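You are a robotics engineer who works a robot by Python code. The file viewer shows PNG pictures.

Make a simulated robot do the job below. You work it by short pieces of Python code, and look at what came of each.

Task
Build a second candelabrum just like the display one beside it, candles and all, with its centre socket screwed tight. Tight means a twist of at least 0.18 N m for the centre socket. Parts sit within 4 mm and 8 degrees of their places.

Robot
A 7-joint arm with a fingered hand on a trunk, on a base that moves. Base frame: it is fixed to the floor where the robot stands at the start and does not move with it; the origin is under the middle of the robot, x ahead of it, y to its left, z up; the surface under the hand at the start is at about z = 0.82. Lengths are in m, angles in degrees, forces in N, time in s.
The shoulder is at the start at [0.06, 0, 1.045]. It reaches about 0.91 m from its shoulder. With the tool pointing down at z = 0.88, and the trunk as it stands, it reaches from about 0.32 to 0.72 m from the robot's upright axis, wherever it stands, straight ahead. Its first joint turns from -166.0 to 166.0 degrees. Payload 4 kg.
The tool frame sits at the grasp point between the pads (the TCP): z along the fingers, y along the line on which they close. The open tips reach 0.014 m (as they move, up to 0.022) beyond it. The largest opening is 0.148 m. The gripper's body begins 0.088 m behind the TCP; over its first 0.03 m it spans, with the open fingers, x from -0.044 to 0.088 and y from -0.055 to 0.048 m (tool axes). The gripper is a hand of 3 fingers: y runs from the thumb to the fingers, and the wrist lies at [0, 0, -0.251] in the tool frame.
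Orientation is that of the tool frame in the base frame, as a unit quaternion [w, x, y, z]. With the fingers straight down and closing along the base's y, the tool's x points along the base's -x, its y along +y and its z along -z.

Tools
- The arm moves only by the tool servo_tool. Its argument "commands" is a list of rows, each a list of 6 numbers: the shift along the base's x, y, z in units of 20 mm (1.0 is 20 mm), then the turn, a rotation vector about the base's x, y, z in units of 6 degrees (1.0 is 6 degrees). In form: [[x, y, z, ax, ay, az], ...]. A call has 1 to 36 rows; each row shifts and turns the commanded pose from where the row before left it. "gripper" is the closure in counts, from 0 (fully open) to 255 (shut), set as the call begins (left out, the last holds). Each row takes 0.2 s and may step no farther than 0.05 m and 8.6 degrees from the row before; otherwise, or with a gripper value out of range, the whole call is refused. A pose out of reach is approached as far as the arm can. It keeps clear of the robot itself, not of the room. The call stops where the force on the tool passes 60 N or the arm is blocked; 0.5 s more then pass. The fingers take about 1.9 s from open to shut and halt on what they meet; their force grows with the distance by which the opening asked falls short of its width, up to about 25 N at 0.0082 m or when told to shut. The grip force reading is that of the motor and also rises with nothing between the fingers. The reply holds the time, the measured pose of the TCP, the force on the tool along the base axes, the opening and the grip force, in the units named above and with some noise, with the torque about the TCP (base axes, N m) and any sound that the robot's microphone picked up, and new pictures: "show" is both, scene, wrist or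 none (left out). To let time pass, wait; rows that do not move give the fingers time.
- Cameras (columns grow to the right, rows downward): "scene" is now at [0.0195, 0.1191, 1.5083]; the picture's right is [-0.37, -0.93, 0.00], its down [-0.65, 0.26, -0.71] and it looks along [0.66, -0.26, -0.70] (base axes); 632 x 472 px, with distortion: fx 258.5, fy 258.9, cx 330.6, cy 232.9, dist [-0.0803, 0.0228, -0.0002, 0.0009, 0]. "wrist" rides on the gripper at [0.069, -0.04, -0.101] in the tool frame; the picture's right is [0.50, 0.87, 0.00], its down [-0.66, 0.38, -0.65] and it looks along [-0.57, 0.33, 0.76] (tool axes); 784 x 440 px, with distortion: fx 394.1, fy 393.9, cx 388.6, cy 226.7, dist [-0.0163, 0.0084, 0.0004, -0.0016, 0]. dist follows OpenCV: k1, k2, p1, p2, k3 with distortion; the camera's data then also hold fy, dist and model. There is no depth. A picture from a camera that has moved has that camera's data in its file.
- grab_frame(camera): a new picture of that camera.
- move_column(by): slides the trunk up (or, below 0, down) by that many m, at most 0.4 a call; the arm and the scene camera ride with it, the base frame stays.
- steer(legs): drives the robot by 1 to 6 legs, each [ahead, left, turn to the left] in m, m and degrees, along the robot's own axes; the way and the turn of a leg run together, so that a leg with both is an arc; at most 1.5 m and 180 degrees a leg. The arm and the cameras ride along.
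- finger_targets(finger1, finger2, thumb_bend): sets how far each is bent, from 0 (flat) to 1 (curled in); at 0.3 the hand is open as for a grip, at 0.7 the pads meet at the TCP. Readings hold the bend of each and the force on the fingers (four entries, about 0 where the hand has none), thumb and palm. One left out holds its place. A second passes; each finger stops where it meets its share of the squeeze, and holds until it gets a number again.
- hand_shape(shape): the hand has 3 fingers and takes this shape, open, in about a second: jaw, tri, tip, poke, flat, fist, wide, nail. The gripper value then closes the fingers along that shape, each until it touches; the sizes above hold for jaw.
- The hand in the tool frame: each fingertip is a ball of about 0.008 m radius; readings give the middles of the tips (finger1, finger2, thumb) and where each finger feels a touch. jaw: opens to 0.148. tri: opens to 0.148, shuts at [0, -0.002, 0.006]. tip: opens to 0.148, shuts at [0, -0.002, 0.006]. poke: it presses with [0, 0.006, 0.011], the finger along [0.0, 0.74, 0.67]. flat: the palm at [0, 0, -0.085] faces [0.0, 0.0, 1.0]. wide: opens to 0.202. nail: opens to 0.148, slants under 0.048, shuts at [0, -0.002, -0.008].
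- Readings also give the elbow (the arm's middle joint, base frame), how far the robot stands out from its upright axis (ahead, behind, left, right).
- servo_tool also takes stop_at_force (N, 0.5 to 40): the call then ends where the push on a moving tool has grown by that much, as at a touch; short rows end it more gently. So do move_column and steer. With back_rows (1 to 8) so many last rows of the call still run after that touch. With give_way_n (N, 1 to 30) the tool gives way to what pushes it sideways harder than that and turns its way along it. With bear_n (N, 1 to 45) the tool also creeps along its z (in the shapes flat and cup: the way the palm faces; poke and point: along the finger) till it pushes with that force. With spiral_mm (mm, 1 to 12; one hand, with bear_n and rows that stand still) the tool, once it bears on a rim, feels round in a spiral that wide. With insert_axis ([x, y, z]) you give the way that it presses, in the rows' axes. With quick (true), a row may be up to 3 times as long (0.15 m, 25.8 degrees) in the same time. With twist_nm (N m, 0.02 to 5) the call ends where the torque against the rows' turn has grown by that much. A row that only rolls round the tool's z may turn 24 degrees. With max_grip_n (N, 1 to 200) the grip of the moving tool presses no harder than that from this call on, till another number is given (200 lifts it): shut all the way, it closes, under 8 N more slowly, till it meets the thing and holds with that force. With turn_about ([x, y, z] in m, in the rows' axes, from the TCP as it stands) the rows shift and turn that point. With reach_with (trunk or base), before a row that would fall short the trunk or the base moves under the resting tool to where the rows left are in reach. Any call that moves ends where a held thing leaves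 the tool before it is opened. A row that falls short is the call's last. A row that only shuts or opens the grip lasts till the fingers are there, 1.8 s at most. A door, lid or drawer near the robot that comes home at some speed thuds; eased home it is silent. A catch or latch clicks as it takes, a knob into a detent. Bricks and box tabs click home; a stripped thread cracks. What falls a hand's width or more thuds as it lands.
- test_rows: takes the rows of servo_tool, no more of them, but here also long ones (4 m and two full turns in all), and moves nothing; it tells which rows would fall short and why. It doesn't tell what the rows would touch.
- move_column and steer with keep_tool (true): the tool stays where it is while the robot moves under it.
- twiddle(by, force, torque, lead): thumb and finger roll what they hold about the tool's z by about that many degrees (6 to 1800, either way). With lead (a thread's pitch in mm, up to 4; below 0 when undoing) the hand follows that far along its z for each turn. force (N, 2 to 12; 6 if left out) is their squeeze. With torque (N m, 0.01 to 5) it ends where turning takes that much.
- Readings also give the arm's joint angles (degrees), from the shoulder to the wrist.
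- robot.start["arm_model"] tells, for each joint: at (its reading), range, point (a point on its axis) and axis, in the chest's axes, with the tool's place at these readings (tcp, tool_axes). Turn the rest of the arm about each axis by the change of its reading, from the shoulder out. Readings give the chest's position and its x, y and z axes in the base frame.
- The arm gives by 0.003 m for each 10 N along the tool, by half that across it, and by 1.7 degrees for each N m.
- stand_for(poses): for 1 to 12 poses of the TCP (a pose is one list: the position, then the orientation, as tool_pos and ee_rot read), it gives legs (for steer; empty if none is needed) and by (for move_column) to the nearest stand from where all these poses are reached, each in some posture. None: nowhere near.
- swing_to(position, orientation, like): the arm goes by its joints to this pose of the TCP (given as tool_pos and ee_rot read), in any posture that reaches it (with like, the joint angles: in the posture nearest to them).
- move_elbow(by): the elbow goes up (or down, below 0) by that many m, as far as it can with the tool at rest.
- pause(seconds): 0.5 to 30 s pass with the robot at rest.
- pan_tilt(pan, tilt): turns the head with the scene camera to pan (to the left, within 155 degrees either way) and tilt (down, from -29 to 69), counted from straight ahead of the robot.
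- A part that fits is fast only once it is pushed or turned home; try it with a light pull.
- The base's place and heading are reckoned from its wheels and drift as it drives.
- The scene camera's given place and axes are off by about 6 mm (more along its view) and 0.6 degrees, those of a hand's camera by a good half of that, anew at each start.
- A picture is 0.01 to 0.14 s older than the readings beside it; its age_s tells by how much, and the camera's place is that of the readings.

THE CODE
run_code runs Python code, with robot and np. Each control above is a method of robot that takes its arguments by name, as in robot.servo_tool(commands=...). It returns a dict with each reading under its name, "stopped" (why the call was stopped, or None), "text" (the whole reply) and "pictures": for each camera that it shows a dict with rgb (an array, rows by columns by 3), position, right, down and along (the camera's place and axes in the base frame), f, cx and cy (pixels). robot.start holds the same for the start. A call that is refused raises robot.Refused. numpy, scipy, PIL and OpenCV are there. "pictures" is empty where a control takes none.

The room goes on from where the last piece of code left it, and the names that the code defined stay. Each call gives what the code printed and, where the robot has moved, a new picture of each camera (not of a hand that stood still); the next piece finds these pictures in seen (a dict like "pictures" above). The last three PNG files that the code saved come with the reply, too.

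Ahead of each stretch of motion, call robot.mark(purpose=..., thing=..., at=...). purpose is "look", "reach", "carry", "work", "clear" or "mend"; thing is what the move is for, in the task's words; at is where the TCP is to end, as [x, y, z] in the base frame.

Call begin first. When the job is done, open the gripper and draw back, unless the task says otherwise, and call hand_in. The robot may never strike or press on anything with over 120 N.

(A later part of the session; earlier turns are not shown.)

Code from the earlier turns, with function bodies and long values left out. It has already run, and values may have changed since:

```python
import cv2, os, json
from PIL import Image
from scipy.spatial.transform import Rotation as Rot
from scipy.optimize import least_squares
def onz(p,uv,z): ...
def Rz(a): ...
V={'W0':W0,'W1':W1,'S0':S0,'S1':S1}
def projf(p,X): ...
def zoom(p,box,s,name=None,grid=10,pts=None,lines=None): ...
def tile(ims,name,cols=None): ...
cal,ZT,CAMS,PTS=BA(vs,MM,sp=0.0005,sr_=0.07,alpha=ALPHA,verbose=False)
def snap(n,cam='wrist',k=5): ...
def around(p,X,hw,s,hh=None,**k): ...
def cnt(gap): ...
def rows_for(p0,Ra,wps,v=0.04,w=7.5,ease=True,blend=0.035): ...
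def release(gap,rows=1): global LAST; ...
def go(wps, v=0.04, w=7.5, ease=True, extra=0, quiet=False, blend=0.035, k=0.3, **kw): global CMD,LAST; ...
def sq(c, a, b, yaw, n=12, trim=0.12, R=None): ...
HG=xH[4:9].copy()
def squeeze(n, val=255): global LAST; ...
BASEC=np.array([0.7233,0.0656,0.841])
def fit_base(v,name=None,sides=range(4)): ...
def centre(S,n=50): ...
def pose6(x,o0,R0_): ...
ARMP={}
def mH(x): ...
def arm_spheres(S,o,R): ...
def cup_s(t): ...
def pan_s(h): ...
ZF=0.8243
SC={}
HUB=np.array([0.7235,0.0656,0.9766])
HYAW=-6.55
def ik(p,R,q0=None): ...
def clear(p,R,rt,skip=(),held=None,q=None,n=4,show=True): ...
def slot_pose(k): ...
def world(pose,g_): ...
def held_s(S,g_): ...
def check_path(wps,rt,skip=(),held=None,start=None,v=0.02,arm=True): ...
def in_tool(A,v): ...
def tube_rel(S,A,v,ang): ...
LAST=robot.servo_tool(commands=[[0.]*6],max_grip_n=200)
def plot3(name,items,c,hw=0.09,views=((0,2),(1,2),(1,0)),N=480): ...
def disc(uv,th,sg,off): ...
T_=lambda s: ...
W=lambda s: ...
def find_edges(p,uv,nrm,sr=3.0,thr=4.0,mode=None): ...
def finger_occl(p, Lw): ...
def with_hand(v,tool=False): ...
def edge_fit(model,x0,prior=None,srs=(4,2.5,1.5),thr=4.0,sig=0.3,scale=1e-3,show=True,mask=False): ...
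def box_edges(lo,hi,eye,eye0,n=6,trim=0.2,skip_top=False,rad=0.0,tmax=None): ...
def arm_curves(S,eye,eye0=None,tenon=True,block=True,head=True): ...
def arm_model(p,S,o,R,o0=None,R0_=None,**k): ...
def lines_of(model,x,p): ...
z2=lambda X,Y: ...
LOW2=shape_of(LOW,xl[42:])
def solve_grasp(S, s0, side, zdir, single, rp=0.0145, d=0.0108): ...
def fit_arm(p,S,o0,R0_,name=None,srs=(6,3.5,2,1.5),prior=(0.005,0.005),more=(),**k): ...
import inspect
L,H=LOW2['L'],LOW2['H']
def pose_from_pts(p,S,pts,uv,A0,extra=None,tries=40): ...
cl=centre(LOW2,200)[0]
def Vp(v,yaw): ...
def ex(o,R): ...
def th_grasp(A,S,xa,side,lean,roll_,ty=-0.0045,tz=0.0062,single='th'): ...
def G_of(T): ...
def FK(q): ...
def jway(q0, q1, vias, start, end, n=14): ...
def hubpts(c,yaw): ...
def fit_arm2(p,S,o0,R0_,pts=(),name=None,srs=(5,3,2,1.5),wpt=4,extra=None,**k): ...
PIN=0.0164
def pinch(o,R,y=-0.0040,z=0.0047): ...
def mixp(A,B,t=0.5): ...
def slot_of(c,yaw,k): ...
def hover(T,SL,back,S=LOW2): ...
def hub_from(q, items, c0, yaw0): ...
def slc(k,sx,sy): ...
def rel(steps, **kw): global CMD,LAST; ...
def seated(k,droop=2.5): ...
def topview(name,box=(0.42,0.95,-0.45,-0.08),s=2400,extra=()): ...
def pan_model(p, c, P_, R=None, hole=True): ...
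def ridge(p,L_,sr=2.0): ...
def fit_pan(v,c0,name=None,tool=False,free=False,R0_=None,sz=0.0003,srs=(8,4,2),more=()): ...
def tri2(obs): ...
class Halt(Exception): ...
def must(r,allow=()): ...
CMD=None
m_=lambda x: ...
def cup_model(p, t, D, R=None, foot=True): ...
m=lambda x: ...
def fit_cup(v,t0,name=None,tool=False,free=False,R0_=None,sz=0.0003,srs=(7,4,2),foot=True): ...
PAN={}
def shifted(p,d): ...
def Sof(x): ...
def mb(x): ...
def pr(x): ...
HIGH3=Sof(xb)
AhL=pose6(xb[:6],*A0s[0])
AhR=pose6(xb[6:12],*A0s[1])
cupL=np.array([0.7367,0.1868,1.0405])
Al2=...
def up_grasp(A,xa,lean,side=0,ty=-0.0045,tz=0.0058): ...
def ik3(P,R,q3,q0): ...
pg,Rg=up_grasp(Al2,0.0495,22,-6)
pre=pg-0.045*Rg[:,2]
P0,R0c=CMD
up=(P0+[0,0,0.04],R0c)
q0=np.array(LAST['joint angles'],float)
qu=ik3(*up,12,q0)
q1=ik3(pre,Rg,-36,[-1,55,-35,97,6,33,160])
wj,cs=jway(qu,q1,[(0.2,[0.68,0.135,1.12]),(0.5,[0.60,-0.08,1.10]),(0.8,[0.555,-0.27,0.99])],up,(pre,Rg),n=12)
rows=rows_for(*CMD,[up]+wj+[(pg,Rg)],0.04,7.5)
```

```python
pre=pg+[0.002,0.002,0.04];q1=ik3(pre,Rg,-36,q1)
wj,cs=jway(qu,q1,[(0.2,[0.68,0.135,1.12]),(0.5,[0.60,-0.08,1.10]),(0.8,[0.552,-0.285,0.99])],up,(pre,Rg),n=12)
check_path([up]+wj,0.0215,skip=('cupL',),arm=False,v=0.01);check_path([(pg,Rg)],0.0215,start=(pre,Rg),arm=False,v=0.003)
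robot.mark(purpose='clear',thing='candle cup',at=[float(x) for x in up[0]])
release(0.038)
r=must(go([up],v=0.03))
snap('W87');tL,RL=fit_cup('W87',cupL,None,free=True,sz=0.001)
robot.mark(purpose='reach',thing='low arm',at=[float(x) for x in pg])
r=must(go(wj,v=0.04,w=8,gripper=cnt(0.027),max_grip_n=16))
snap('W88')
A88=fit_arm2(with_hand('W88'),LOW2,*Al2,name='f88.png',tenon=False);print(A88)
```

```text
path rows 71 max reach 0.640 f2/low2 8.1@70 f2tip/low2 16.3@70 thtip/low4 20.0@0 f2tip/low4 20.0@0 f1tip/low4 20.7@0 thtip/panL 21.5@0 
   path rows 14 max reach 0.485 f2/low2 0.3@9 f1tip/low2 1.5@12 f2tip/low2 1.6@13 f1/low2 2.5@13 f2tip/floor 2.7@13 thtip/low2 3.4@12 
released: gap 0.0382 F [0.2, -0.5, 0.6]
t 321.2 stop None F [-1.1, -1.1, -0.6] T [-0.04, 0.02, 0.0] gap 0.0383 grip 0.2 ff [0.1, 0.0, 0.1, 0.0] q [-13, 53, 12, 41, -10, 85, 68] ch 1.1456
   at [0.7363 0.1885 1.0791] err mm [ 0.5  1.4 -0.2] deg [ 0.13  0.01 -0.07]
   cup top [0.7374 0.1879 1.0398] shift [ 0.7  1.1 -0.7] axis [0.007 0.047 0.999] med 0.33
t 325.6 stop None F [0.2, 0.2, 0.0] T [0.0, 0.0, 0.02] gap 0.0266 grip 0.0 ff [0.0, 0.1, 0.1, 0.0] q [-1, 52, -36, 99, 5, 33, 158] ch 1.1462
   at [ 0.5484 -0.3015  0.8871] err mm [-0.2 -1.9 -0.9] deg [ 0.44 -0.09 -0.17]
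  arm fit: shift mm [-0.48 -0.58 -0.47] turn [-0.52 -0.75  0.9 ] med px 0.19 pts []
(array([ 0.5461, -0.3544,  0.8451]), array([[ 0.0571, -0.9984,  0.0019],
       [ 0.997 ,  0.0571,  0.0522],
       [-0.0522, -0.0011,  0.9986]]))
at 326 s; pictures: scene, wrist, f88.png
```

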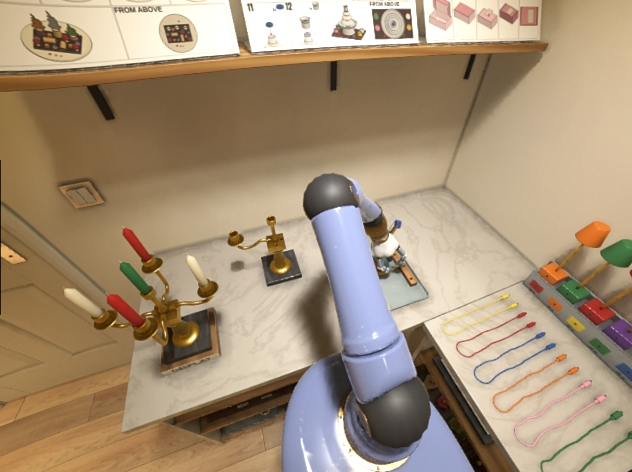

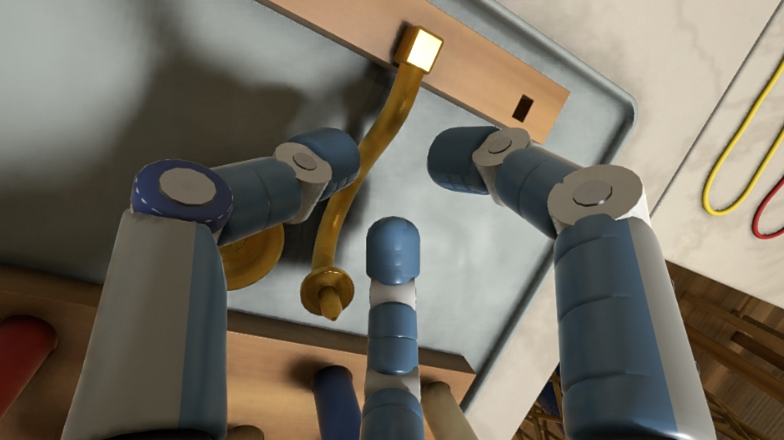

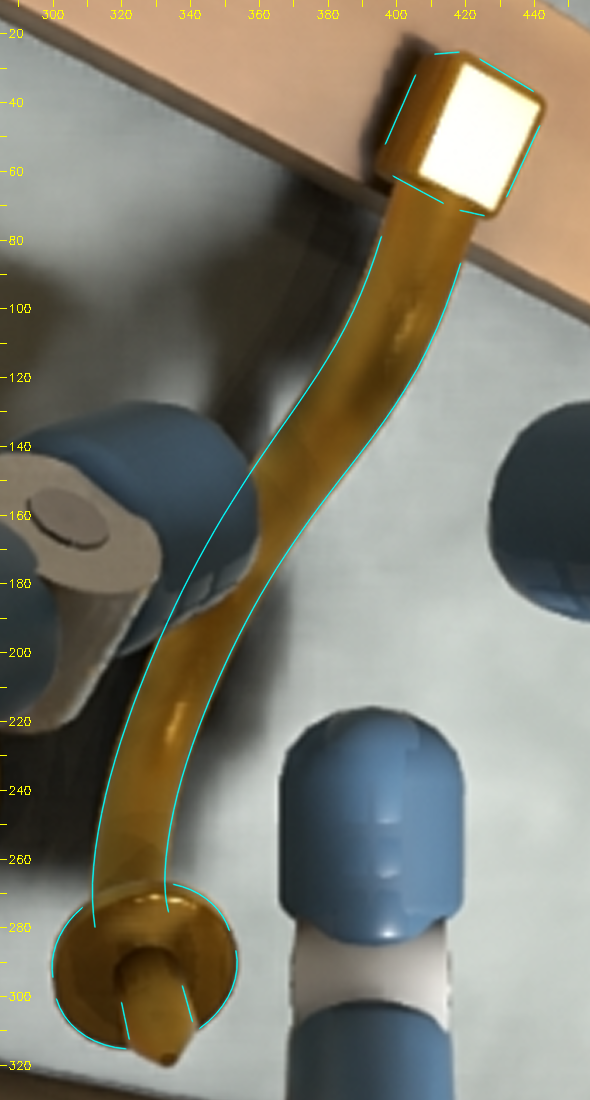

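```python
A88m=mixp(Al2,A88,0.65);SC['low2']=arm_spheres(LOW2,*A88m)
pg,Rg=up_grasp(A88m,0.0495,22,-6,ty=-0.0052)
r=must(go([(pg+[0.001,-0.001,0.02],Rg),(pg,Rg)],v=0.02,stop_at_force=2.5,blend=0.008))
snap('W89')
A89=fit_arm2(with_hand('W89'),LOW2,*A88m,name='f89.png',tenon=False);print(A89)
tube_rel(LOW2,A89,'W89',-90);tube_rel(LOW2,A88m,'W89',-90)
```

```text
t 327.5 stop None F [0.2, 0.0, 0.3] T [-0.01, -0.03, 0.0] gap 0.0266 grip 0.1 ff [0.1, 0.0, 0.0, 0.0] q [-3, 58, -38, 99, 14, 28, 153] ch 1.146
   at [ 0.5453 -0.303   0.8477] err mm [ 0.3 -1.2  0.2] deg [ 0.06  0.1  -0.14]
  arm fit: shift mm [ 0.6  -0.73 -0.08] turn [-0.02 -0.16  0.34] med px 0.22 pts []
(array([ 0.5469, -0.3549,  0.8452]), array([[ 0.0566, -0.9984,  0.0037],
       [ 0.9972,  0.0567,  0.0494],
       [-0.0495,  0.0009,  0.9988]]))
   tube at [  5.1 -13.5   5.4]
   tube at [5.2 0.  5.8]
   tube at [ 5.  13.7  3.6]
   tube at [  4.8 -13.3   5.2]
   tube at [ 4.8 -0.2  5.4]
   tube at [ 4.6 13.5  3.2]
at 328 s; pictures: scene, wrist, f89.png
```

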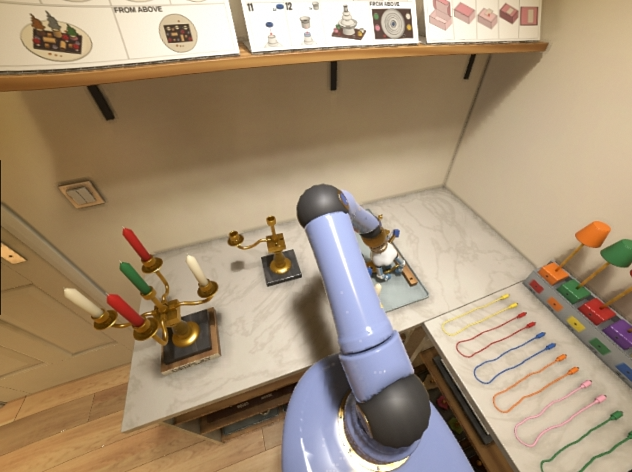

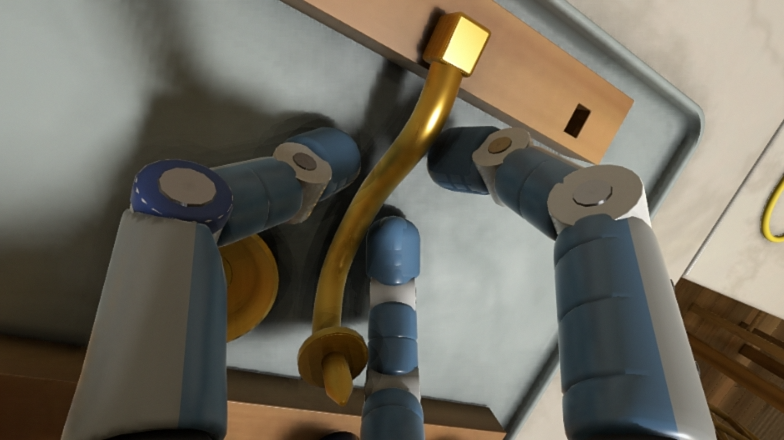

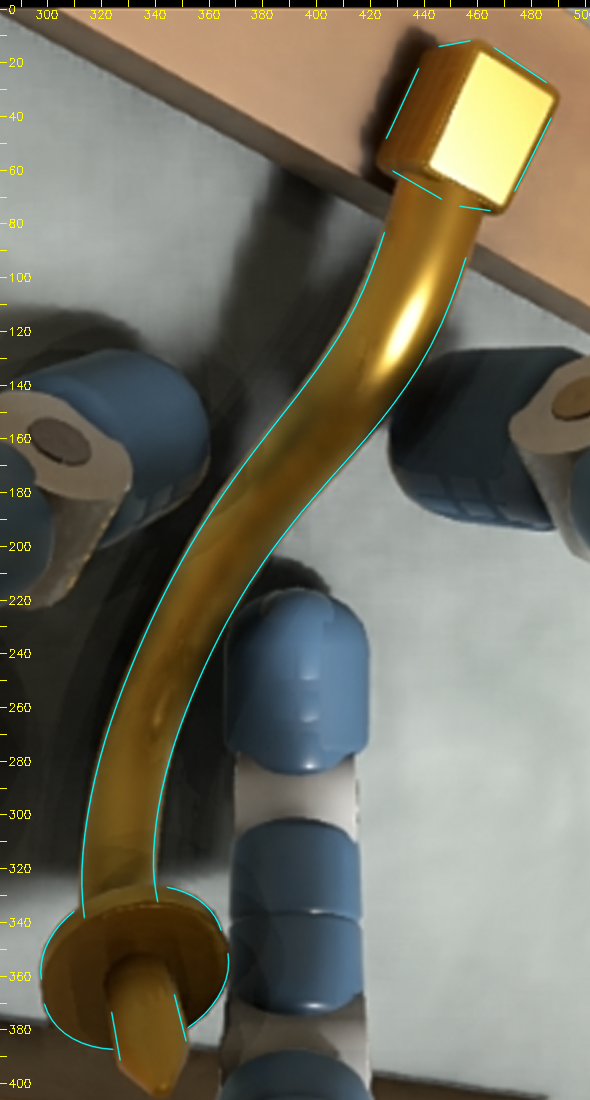

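```python
r=squeeze(16);print(r.get('touch'))
snap('W90')
A90=fit_arm2(with_hand('W90'),LOW2,*A89,tenon=False,srs=(8,5,3,2));print(A90);tube_rel(LOW2,A90,'W90',-90)
```

```text
t 329.0 stop None F [-0.4, -0.3, -0.1] T [-0.06, 0.03, 0.04] gap 0.0098 grip 15.8 ff [14.1, 14.4, 15.6, 0.0] q [-3, 58, -38, 99, 14, 28, 153] ch 1.1459
   >> mean force: [0.31, -0.31, -0.1]
   >> touch: [[0.003, 0.0023, 0.0038], [-0.0027, 0.0024, 0.0044], [0.0001, -0.0101, 0.0047]]
   tips [[0.0048, 0.0055, 0.0036], [-0.0058, 0.0051, 0.0033], [0.0003, -0.0146, 0.0062]]
[[0.003, 0.0023, 0.0038], [-0.0027, 0.0024, 0.0044], [0.0001, -0.0101, 0.0047]]
  arm fit: shift mm [ 0.04  0.89 -0.41] turn [1.12 2.34 0.06] med px 0.22 pts []
(array([ 0.547 , -0.354 ,  0.8448]), array([[ 0.0539, -0.9976,  0.0444],
       [ 0.998 ,  0.0553,  0.0299],
       [-0.0323,  0.0427,  0.9986]]))
   tube at [  5.1 -13.4   3.5]
   tube at [5.5 0.1 4.2]
   tube at [ 5.7 13.7  2.3]
at 329 s; pictures: scene, wrist
```

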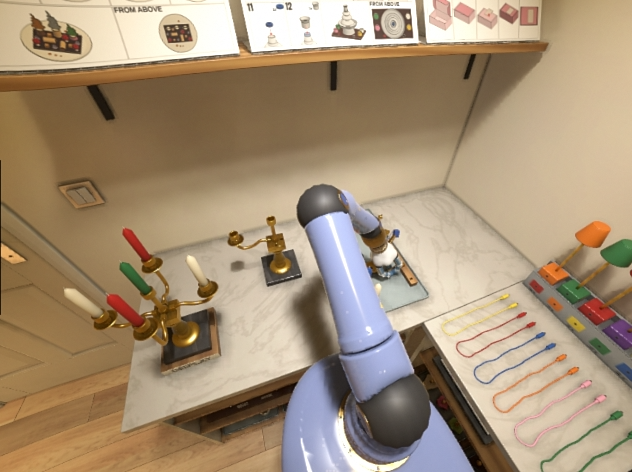

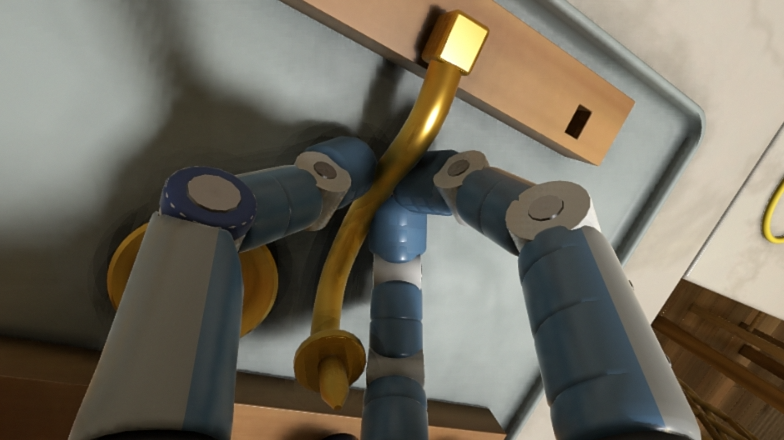

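```python
robot.mark(purpose='carry',thing='low arm',at=[0.715,-0.007,0.982])
T90=in_tool(A90,'W90')
r=rel([([0,0,0.004],2),([0,0,0.028],7)],stop_at_force=5);print(r.get('touch'))
snap('W91')
T91=fit_arm2(with_hand('W91',True),LOW2,*T90,name='f91.png',srs=(10,6,3,2));print(T91)
```

```text
t 331.2 stop None F [0.3, 0.8, -0.6] T [0.02, 0.01, 0.03] gap 0.0089 grip 15.9 ff [14.5, 15.3, 19.5, 0.0] q [-5, 54, -41, 100, 13, 31, 152] ch 1.146
   >> touch: [[0.0039, 0.0006, 0.0041], [-0.005, 0.0008, 0.0053], [0.0, -0.0111, 0.0052]]
   at [ 0.5455 -0.3019  0.8791] moved mm [ 0.8  0.4 32.6] asked [ 0.  0. 32.]
[[0.0039, 0.0006, 0.0041], [-0.005, 0.0008, 0.0053], [0.0, -0.0111, 0.0052]]
  arm fit: shift mm [ 0.48 -0.19 -1.34] turn [-0.88  1.88  0.74] med px 0.28 pts []
(array([ 0.0465, -0.0082,  0.0209]), array([[-0.9341,  0.014 ,  0.3568],
       [ 0.034 ,  0.9982,  0.0498],
       [-0.3555,  0.0586, -0.9328]]))
at 331 s; pictures: scene, wrist, f91.png
```

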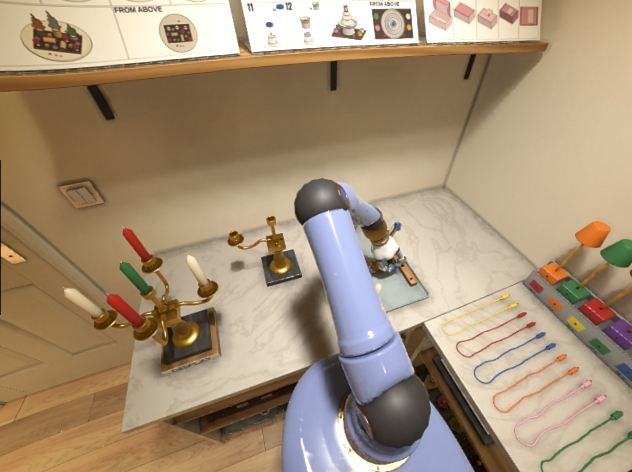

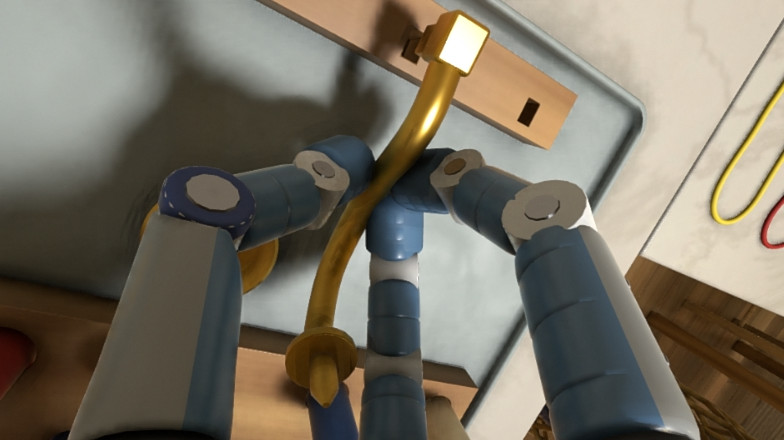

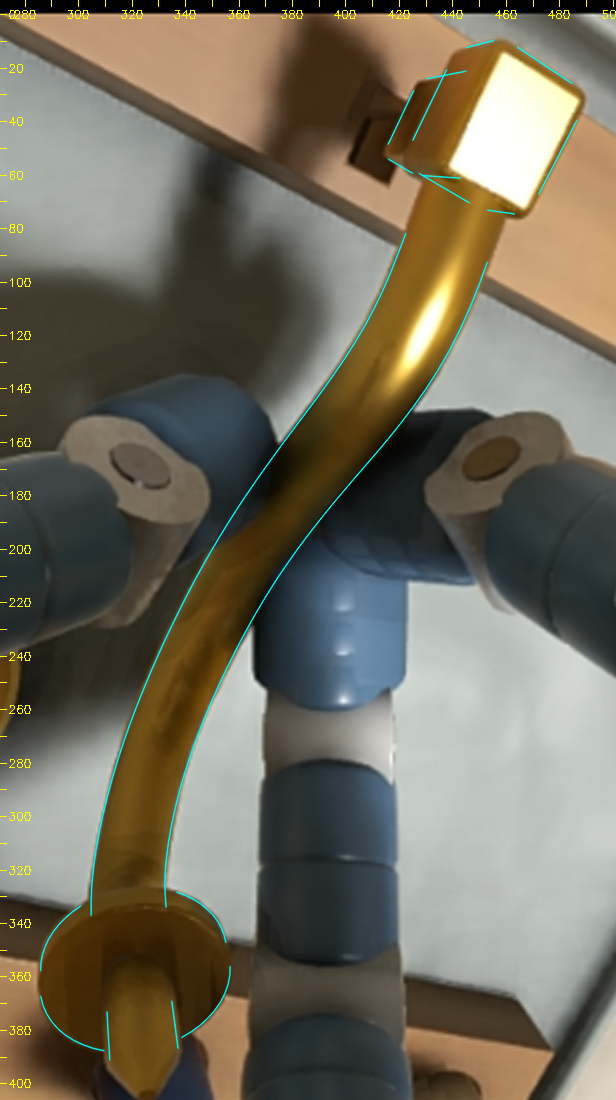

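```python
del SC['low2']
SL=slot_pose(3);hs=held_s(LOW2,G_of(T91))
ph_,Rh,d_=hover(T91,SL,0.012);print(ph_,Rh[:,2],d_)
q0=np.array(LAST['joint angles'],float);q1=ik3(ph_,Rh,-5,[10,50,0,70,20,70,-20]);print(q0,q1.round(0))
wj,cs=jway(q0,q1,[(0.2,[0.555,-0.30,0.975]),(0.5,[0.63,-0.21,1.04]),(0.82,[0.70,-0.055,1.04])],CMD,(ph_,Rh),n=14)
for (P,R),t in zip(wj,np.linspace(0,1,15)[1:]): print(P,R[:,2].round(2),cs(t).round(0))
check_path(wj,np.array([0.009,0.009,0.014]),held=hs,arm=False,v=0.01)
```

```text
[ 0.7182 -0.0082  1.0118] [ 0.0988  0.3465 -0.9328] [ 0.2777  0.1225 -0.9528]
[ -5.   54.7 -41.  100.6  13.2  31.9 152.4] [  7.  42.  -5.  77.  28.  62. -16.]
[ 0.5473 -0.3037  0.9156] [-0.08 -0.34 -0.94] [ -1.  47. -39. 102.  14.  34. 140.]
[ 0.5502 -0.3035  0.9514] [-0.01 -0.27 -0.96] [  3.  40. -37. 102.  15.  37. 128.]
[ 0.5567 -0.2984  0.9825] [ 0.06 -0.22 -0.97] [  6.  35. -35. 102.  16.  39. 116.]
[ 0.5693 -0.2861  1.0059] [ 0.11 -0.17 -0.98] [  7.  31. -32. 101.  17.  41. 104.]
[ 0.5871 -0.2669  1.0226] [ 0.16 -0.13 -0.98] [  8.  29. -29. 100.  18.  44.  92.]
[ 0.6081 -0.2413  1.0338] [ 0.19 -0.08 -0.98] [  8.  29. -27.  98.  19.  46.  80.]
[ 0.63   -0.21    1.0412] [ 0.2  -0.03 -0.98] [  7.  29. -24.  96.  20.  48.  68.]
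[ 0.6506 -0.1746  1.0461] [ 0.21  0.02 -0.98] [  6.  29. -21.  93.  22.  50.  56.]
[ 0.6687 -0.1373  1.0485] [ 0.21  0.08 -0.97] [  5.  30. -18.  91.  23.  52.  44.]
[ 0.6836 -0.1009  1.0479] [ 0.2   0.14 -0.97] [  5.  32. -15.  88.  24.  54.  32.]
[ 0.6953 -0.0684  1.0438] [ 0.18  0.19 -0.96] [  4.  33. -13.  86.  25.  56.  20.]
[ 0.7045 -0.0426  1.0357] [ 0.16  0.24 -0.96] [  5.  36. -10.  83.  26.  58.   8.]
[ 0.7119 -0.0235  1.0244] [ 0.13  0.29 -0.95] [ 6. 39. -8. 80. 27. 60. -4.]
[ 0.7182 -0.0082  1.0118] [ 0.1   0.35 -0.93] [  7.  42.  -5.  77.  28.  62. -16.]
   path rows 50 max reach 0.563 held/socket 8.9@49 held/hub 12.0@49 held/rack 24.5@0 held/stem 29.1@49 palm/green 32.6@0 f1/socket 33.5@49
at 331 s; pictures: none, as the robot has not moved
```

```python
r=must(go(wj,v=0.035,w=8,extra=1));print(r.get('touch'))
snap('W92');q=CAMS['W92']
T92=fit_arm2(with_hand('W92',True),LOW2,*T91,name='f92.png',srs=(6,3,2));print(T92)
ls=[projf(q,l) for k in range(4) for l in sq(slot_pose(k)[0],0.0053,0.0034,HYAW+90*k,2,0.0)]+[projf(q,l) for l in sq(HUB,HG[0],HG[0],HYAW,6,0.0)]
zoom(q,(330,-10,560,130),5.5,'z92.png',lines=ls)
```

```text
t 336.3 stop None F [-0.1, -0.5, -0.4] T [0.02, 0.01, 0.02] gap 0.0092 grip 15.8 ff [14.4, 14.9, 20.9, 0.1] q [23, 44, 22, 76, 6, 58, -2] ch 1.1455
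   >> touch: [[0.0046, -0.0006, 0.0036], [-0.0041, -0.0006, 0.0046], [0.0003, -0.0122, 0.0052]]
   at [ 0.7192 -0.0078  1.0101] err mm [ 1.   0.3 -1.7] deg [-0.23  0.12  0.07]
[[0.0046, -0.0006, 0.0036], [-0.0041, -0.0006, 0.0046], [0.0003, -0.0122, 0.0052]]
  arm fit: shift mm [ 1.08 -0.84 -1.55] turn [-0.14  0.78 -0.17] med px 0.20 pts []
(array([ 0.0476, -0.009 ,  0.0194]), array([[-0.9387,  0.0178,  0.3443],
       [ 0.0359,  0.9983,  0.0465],
       [-0.3429,  0.056 , -0.9377]]))
at 336 s; pictures: scene, wrist, f92.png, z92.png
```

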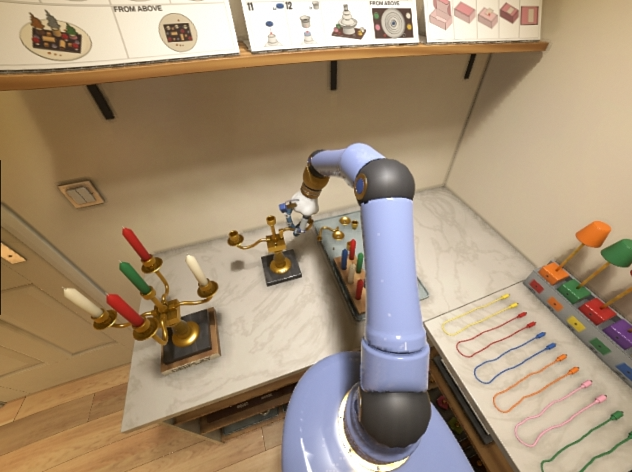

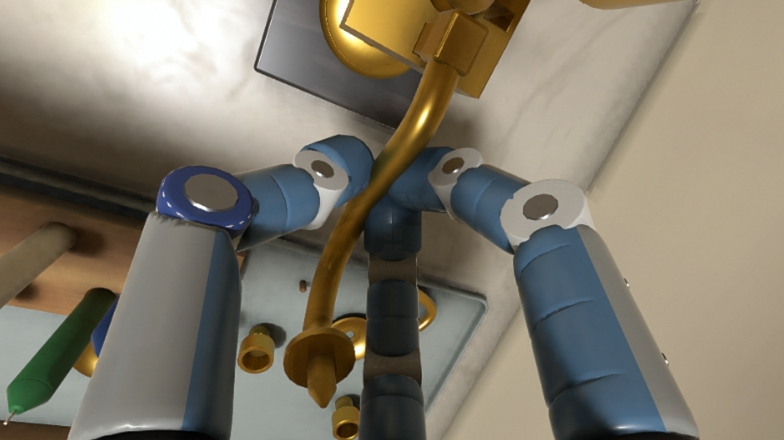

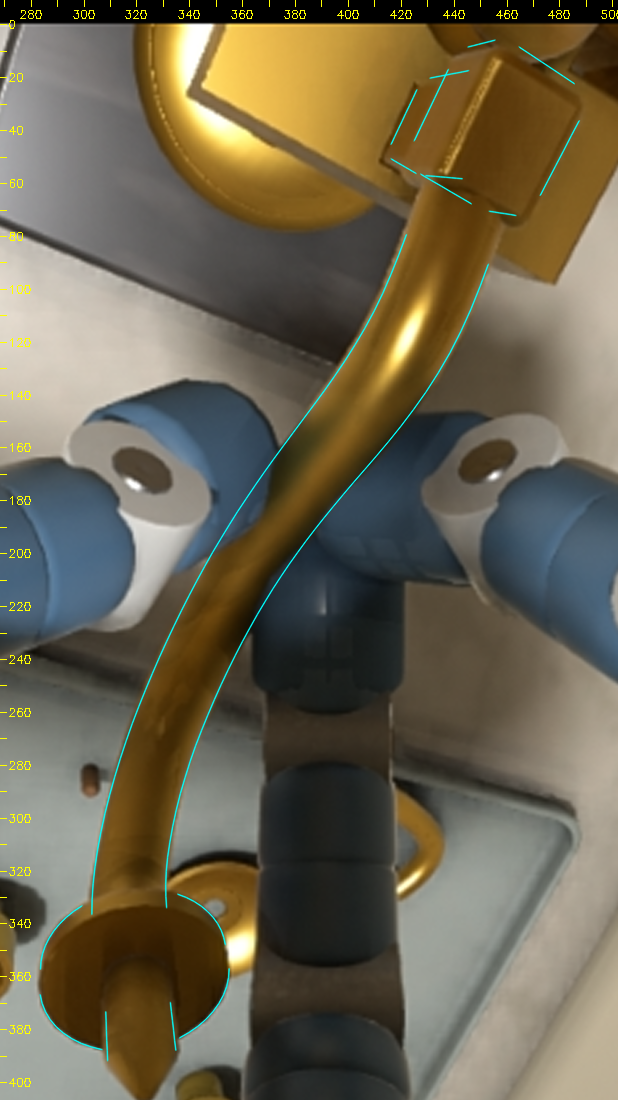

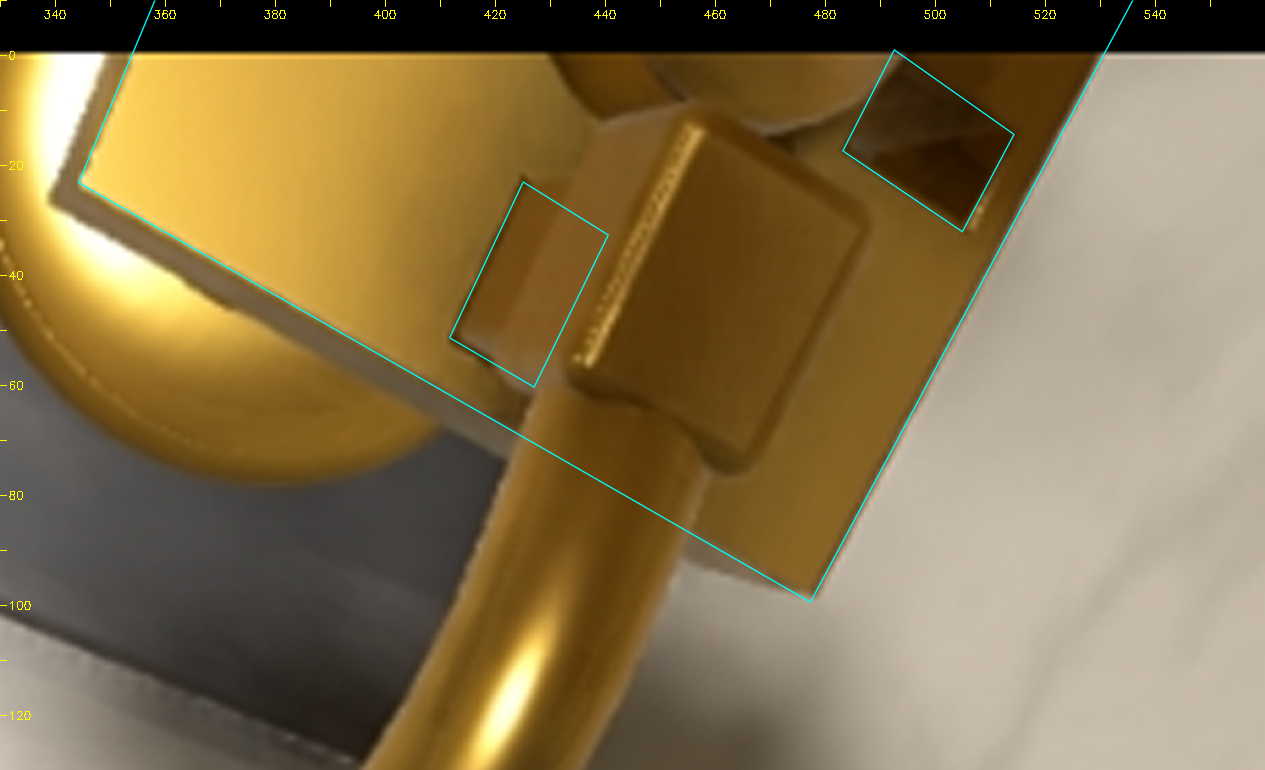

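```python
robot.mark(purpose='work',thing='low arm',at=[0.7215,-0.0068,0.980])
r=rel([(np.array([0.0004,0,0])+0.006*d_,2),(0.007*d_,3),([0,0,-0.004],2),([0,0,-0.019],6)],stop_at_force=2.5);print(r.get('touch'))
snap('W93');q=CAMS['W93']
T93=fit_arm2(with_hand('W93',True),LOW2,*T91,srs=(8,5,3,2),tenon=False);A93=(V['W93']['tcp']+V['W93']['R']@T93[0],V['W93']['R']@T93[1])
print('arm in slot frame',(SL[1].T@(A93[0]-SL[0])*1e3).round(1),np.degrees(Rot.from_matrix(SL[1].T@A93[1]).as_rotvec()).round(1))
zoom(q,(330,-10,560,130),4,'z93.png')
```

```text
t 339.1 stop stopped in row 12: the held thing left the tool; the commanded pose is now the measured one F [-0.9, 0.6, -0.2] T [-0.02, 0.05, 0.01] gap 0.0057 grip 15.6 ff [0.0, 0.1, 0.0, 0.0] q [22, 46, 21, 76, 6, 55, -3] ch 1.1455
   >> heard: thud
   >> stopped in row 12: the held thing left the tool; the commanded pose is now the measured one
   at [ 0.722  -0.0064  0.9839] moved mm [  2.8   1.4 -26.2] asked [  4.    1.6 -35.4]
None
  arm fit: shift mm [-0.52 -4.03 -6.7 ] turn [17.13  4.89  3.96] med px 0.21 pts []
arm in slot frame [ 2.4 -3.9  9.7] [-17.3   5.2   2.5]
at 339 s; pictures: scene, wrist, z93.png
```

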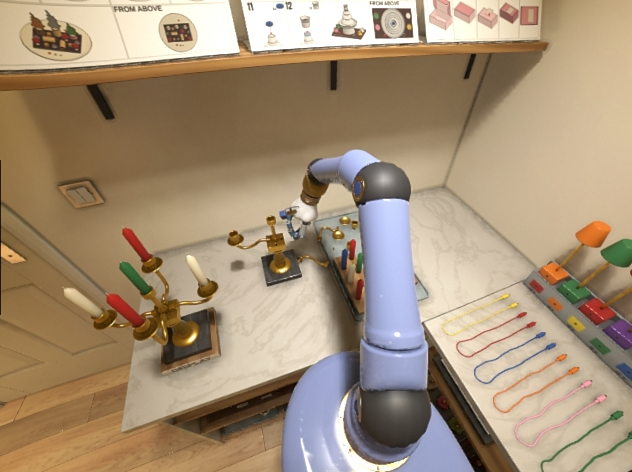

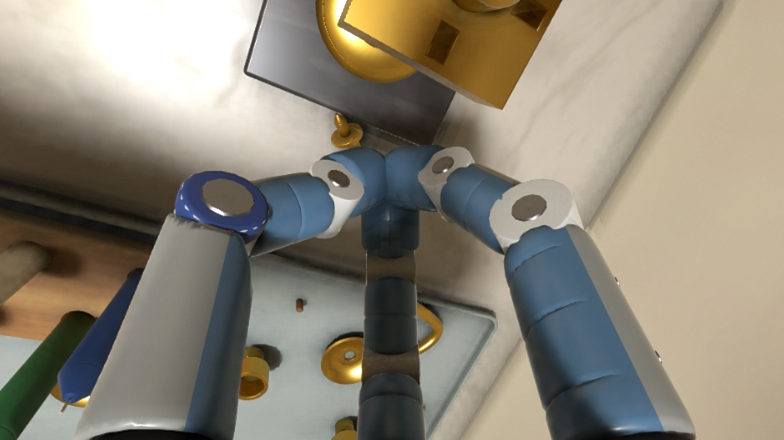

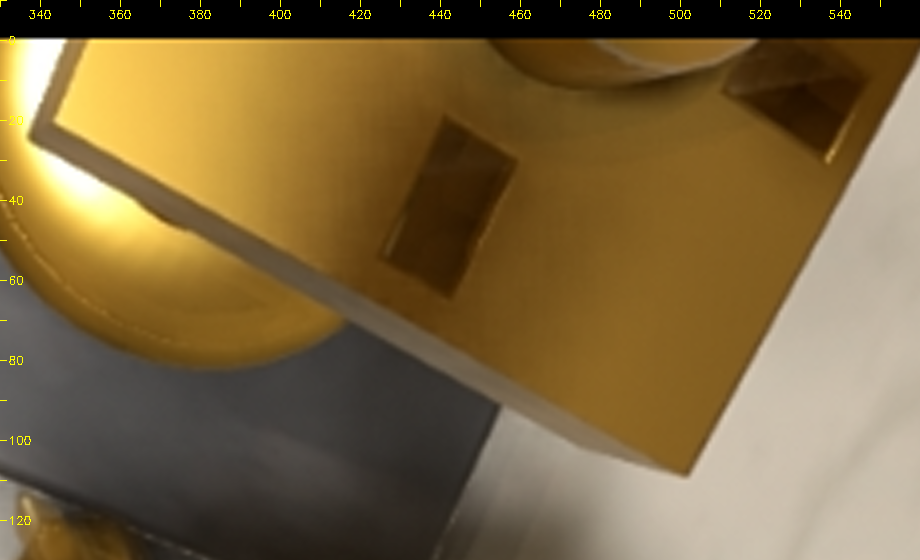

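```python
snap('S93','scene')
a=HG[0]
ls=[projf(q,l) for k in range(4) for l in sq(slot_pose(k)[0],0.0053,0.0034,HYAW+90*k,2,0.0)]+[projf(q,l) for l in sq(HUB,HG[0],HG[0],HYAW,6,0.0)]
tile([zoom(V['S93'],(255,215,365,305),8,grid=10),zoom(q,(230,-10,570,230),3,lines=ls,grid=20)],'z93.png')
```

```text
at 339 s; pictures: none, as the robot has not moved
```

View z93.png

```text
The path z93.png is not an absolute path, it should start with `/`. Maybe you meant /z93.png?
```

```python
tile([zoom(V['S93'],(255,215,365,305),8,grid=10),zoom(q,(230,-10,570,230),3,lines=ls,grid=20)],'z93b.png')
```

```text
at 339 s; pictures: none, as the robot has not moved
```

```python
import glob
print(os.getcwd());fs=glob.glob('*.png');print(len(fs),sum(os.path.getsize(f) for f in fs)/1e6,os.path.getsize('z93b.png'))
zoom(V['S93'],(255,215,365,305),8,'a.png',grid=10);pass
```

```text
/workdir/runs/start0
51 24.542232 939707
at 339 s; pictures: a.png
```

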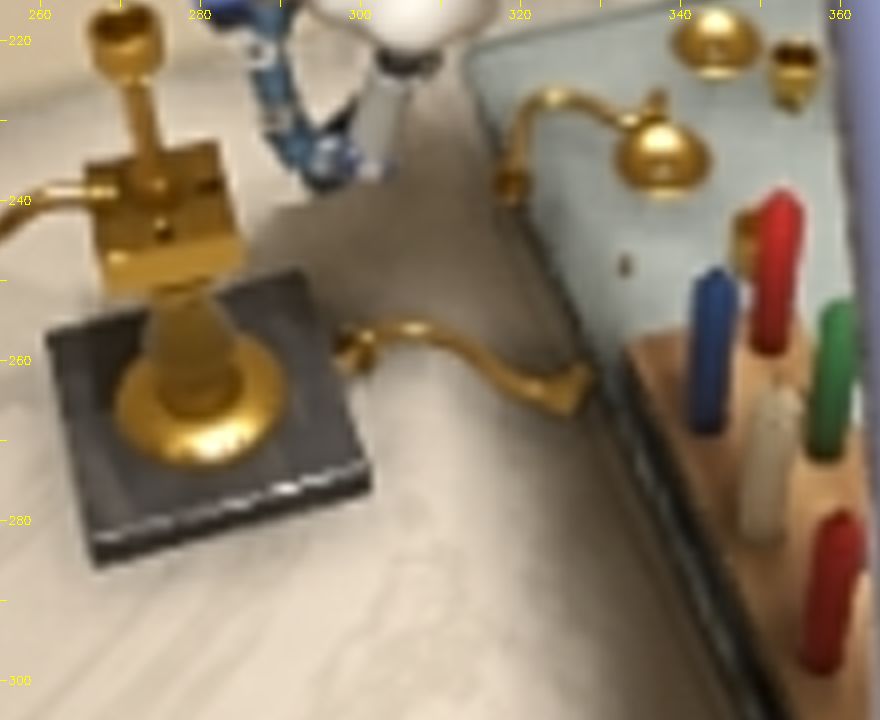

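```python
zoom(q,(230,-10,570,230),3.2,'b.png',lines=ls,grid=20)
sc=V['S93'];ZK=0.8205
print('block',onz(sc,(324.5,265),ZK+0.006),'plate',onz(sc,(299.5,258.5),ZK+0.0107),'belly',onz(sc,(306,256),ZK+0.0046),'tenon',onz(sc,(328,261.5),ZK+0.003))
print('wrist: plate',onz(q,(347,134),ZK+0.0107),'pin tip',onz(q,(338,114),ZK+0.013))
print('hub in scene',projf(sc,HUB+Rz(HYAW)@[-a,-a,0]),projf(sc,HUB+Rz(HYAW)@[a,-a,0]))
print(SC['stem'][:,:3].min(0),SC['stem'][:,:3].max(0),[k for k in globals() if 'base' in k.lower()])
```

```text
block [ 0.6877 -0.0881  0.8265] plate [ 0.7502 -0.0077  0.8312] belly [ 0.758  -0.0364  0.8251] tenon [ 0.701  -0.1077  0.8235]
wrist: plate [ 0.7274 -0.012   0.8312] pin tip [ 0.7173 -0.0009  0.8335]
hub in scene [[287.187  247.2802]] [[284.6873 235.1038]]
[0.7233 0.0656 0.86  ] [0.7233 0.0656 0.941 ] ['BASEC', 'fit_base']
at 339 s; pictures: b.png
```

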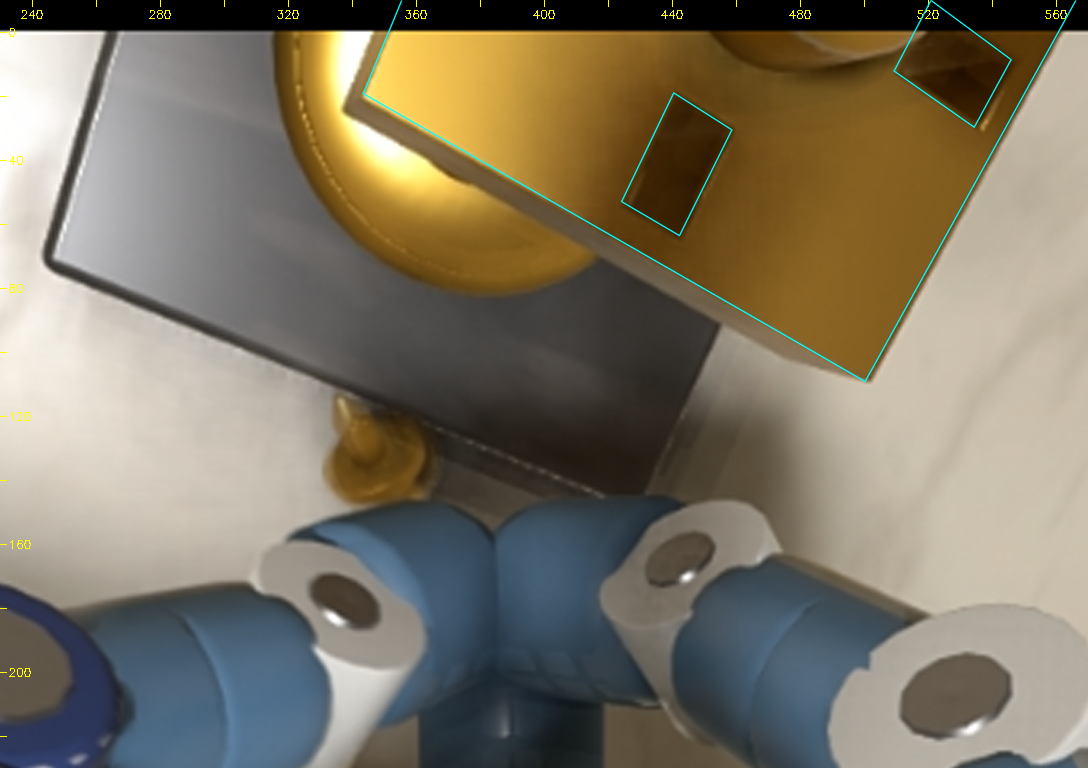

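```python
off=np.array([2.0,1.6])
X=tri2([('W93',(347,134)),('S93',np.array([299.3,258.7])+off)])
zoom(V['W93'],(310,100,390,170),12,'a.png',grid=10)
im=zoom(V['S93'],(290,245,340,275),20,'b.png',grid=5)
```

```text
tri [ 0.7243 -0.009   0.8493] [array([ 0.2, -0.6]), array([ 0.1, -0. ])]
at 339 s; pictures: a.png, b.png
```

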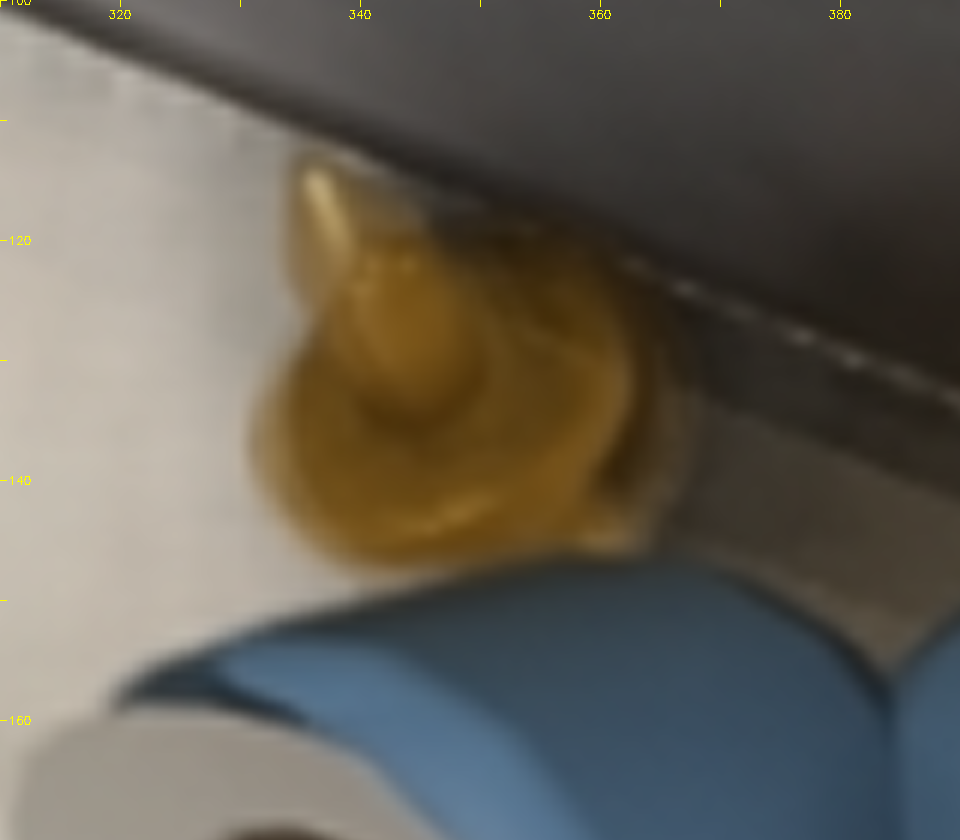

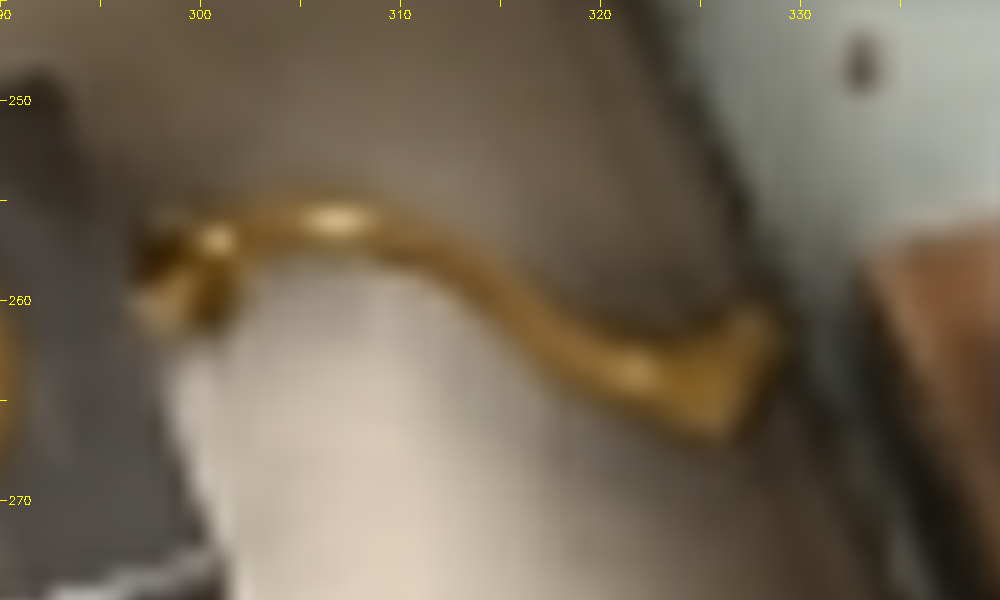

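```python
snap('W94');snap('S94','scene')
tile([zoom(V['W94'],(290,90,410,190),7,grid=10),zoom(V['S94'],(285,240,345,285),15,grid=5)],'a.png')
Image.fromarray(V['W94']['rgb']).save('b.png')
```

```text
at 339 s; pictures: a.png, b.png
```

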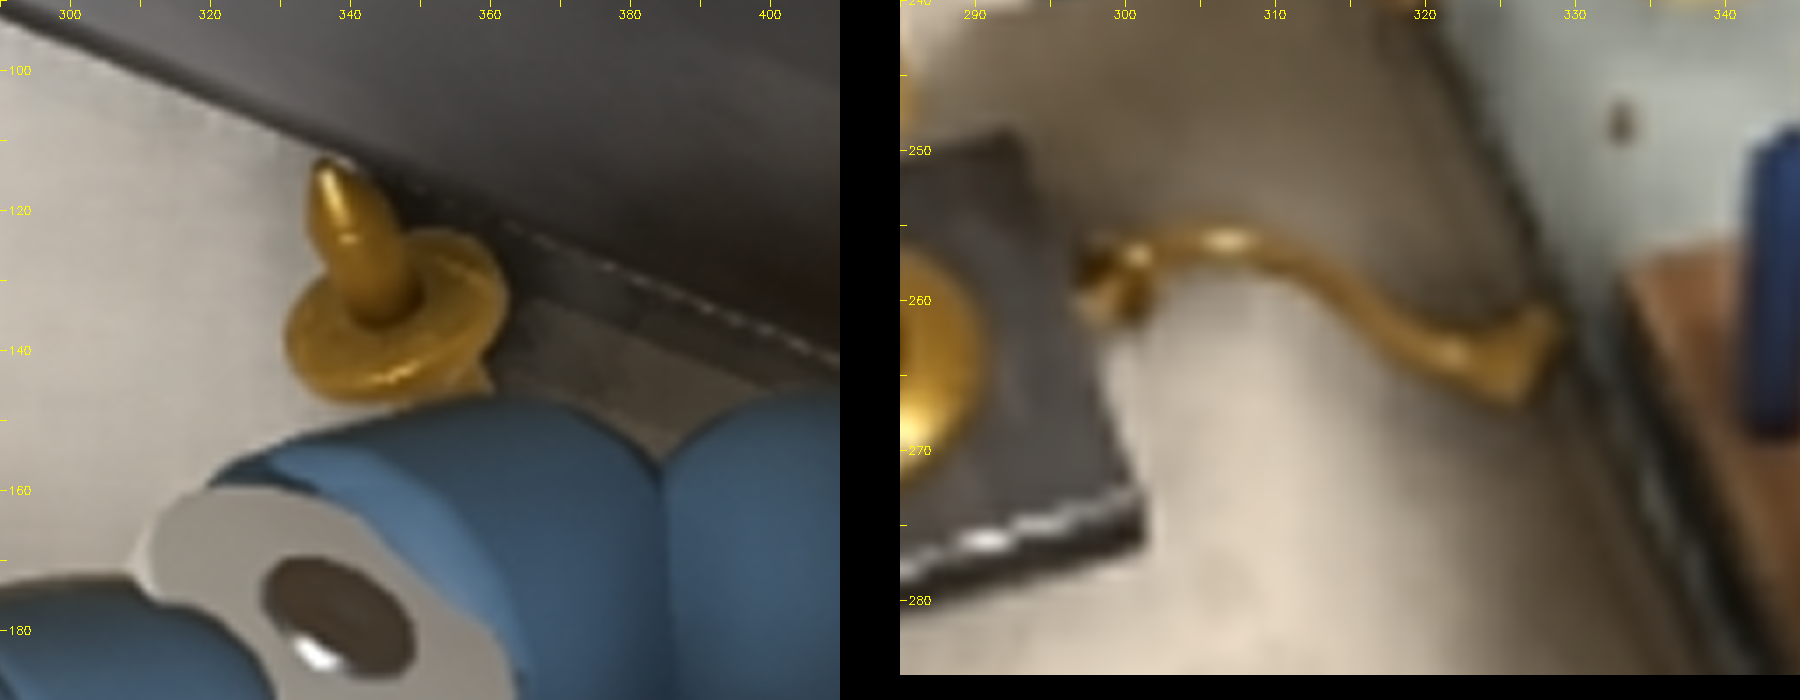

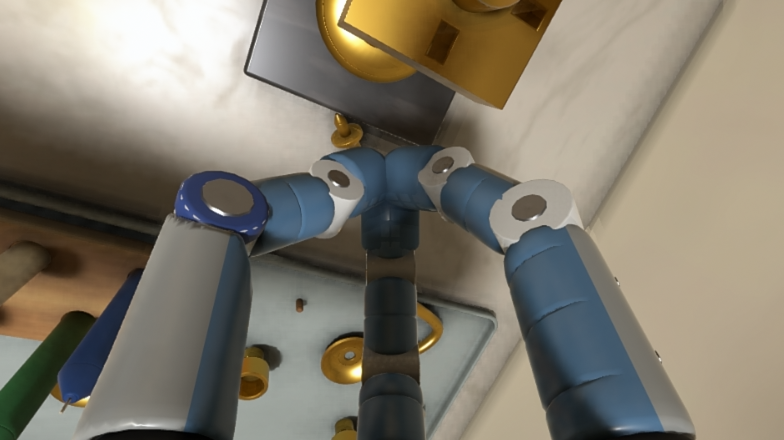

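```python
q=CAMS['W94'];sc=V['S94'];best=[];rng=np.random.default_rng(1)
def res(o,R):
    r=[(projf(q,o+R@[L,0,H])[0]-[345.7,133.5])/0.7,(projf(q,o+R@[L,0,H+PIN])[0]-[336.7,113.3])/0.7]
    for a_,uv in (([0.001,0,0.007],(325,264.8)),([0,0,-0.019],(328,261.7)),([L,0,H+0.008],(298.8,260))): r.append((projf(sc,o+R@np.array(a_))[0]-uv-off)/0.7)
    c=projf(sc,o+cl@R.T)
    for uv in ((306.5,256),(315,259.5),(321,263.5)): r.append([np.linalg.norm(c-uv-off,axis=1).min()/0.5])
    s=arm_spheres(LOW2,o,R);r.append([((s[:,2]-s[:,3]).min()-0.8205)/0.001])
    return np.concatenate(r)
for i in range(30):
    Ri=Rot.random(random_state=i).as_matrix();o0=np.array([0.69,-0.09,0.835])
    s=least_squares(lambda x:res(*pose6(x,o0,Ri)),np.zeros(6),x_scale=1e-3,max_nfev=60);best.append((s.cost,pose6(s.x,o0,Ri)))
best.sort(key=lambda t:t[0]);print([round(b[0],1) for b in best[:12]]);A94=best[0][1];print(A94)
s=arm_spheres(LOW2,*A94);print('heights mm',((s[:40:4,2]-0.8205)*1e3).round(1),'plate',A94[0]+A94[1]@[L,0,H],'tenon',A94[0]+A94[1]@[0,0,-0.0204])
tile([zoom(q,(290,90,410,190),7,grid=10,lines=lines_of(lambda x:arm_model(q,LOW2,*A94),0,q)),zoom(sc,(285,240,345,285),15,grid=5,lines=[l-off for l in lines_of(lambda x:arm_model(sc,LOW2,*A94),0,sc)])],'a.png')
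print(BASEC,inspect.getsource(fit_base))
```

```text
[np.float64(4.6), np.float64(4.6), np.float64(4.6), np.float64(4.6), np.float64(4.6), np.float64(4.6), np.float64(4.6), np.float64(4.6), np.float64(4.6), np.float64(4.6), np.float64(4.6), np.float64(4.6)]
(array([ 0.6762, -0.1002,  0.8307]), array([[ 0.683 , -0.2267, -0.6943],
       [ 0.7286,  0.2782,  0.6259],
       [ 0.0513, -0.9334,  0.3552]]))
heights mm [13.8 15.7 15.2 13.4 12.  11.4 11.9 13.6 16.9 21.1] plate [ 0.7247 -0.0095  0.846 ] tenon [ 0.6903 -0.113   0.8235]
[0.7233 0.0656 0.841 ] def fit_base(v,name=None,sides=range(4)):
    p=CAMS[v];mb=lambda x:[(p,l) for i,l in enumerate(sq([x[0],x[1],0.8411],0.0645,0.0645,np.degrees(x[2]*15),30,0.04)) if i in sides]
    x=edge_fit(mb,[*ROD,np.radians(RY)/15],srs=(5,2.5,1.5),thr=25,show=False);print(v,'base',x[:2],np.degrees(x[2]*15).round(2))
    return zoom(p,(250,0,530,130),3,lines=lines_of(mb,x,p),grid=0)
at 339 s; pictures: a.png
```

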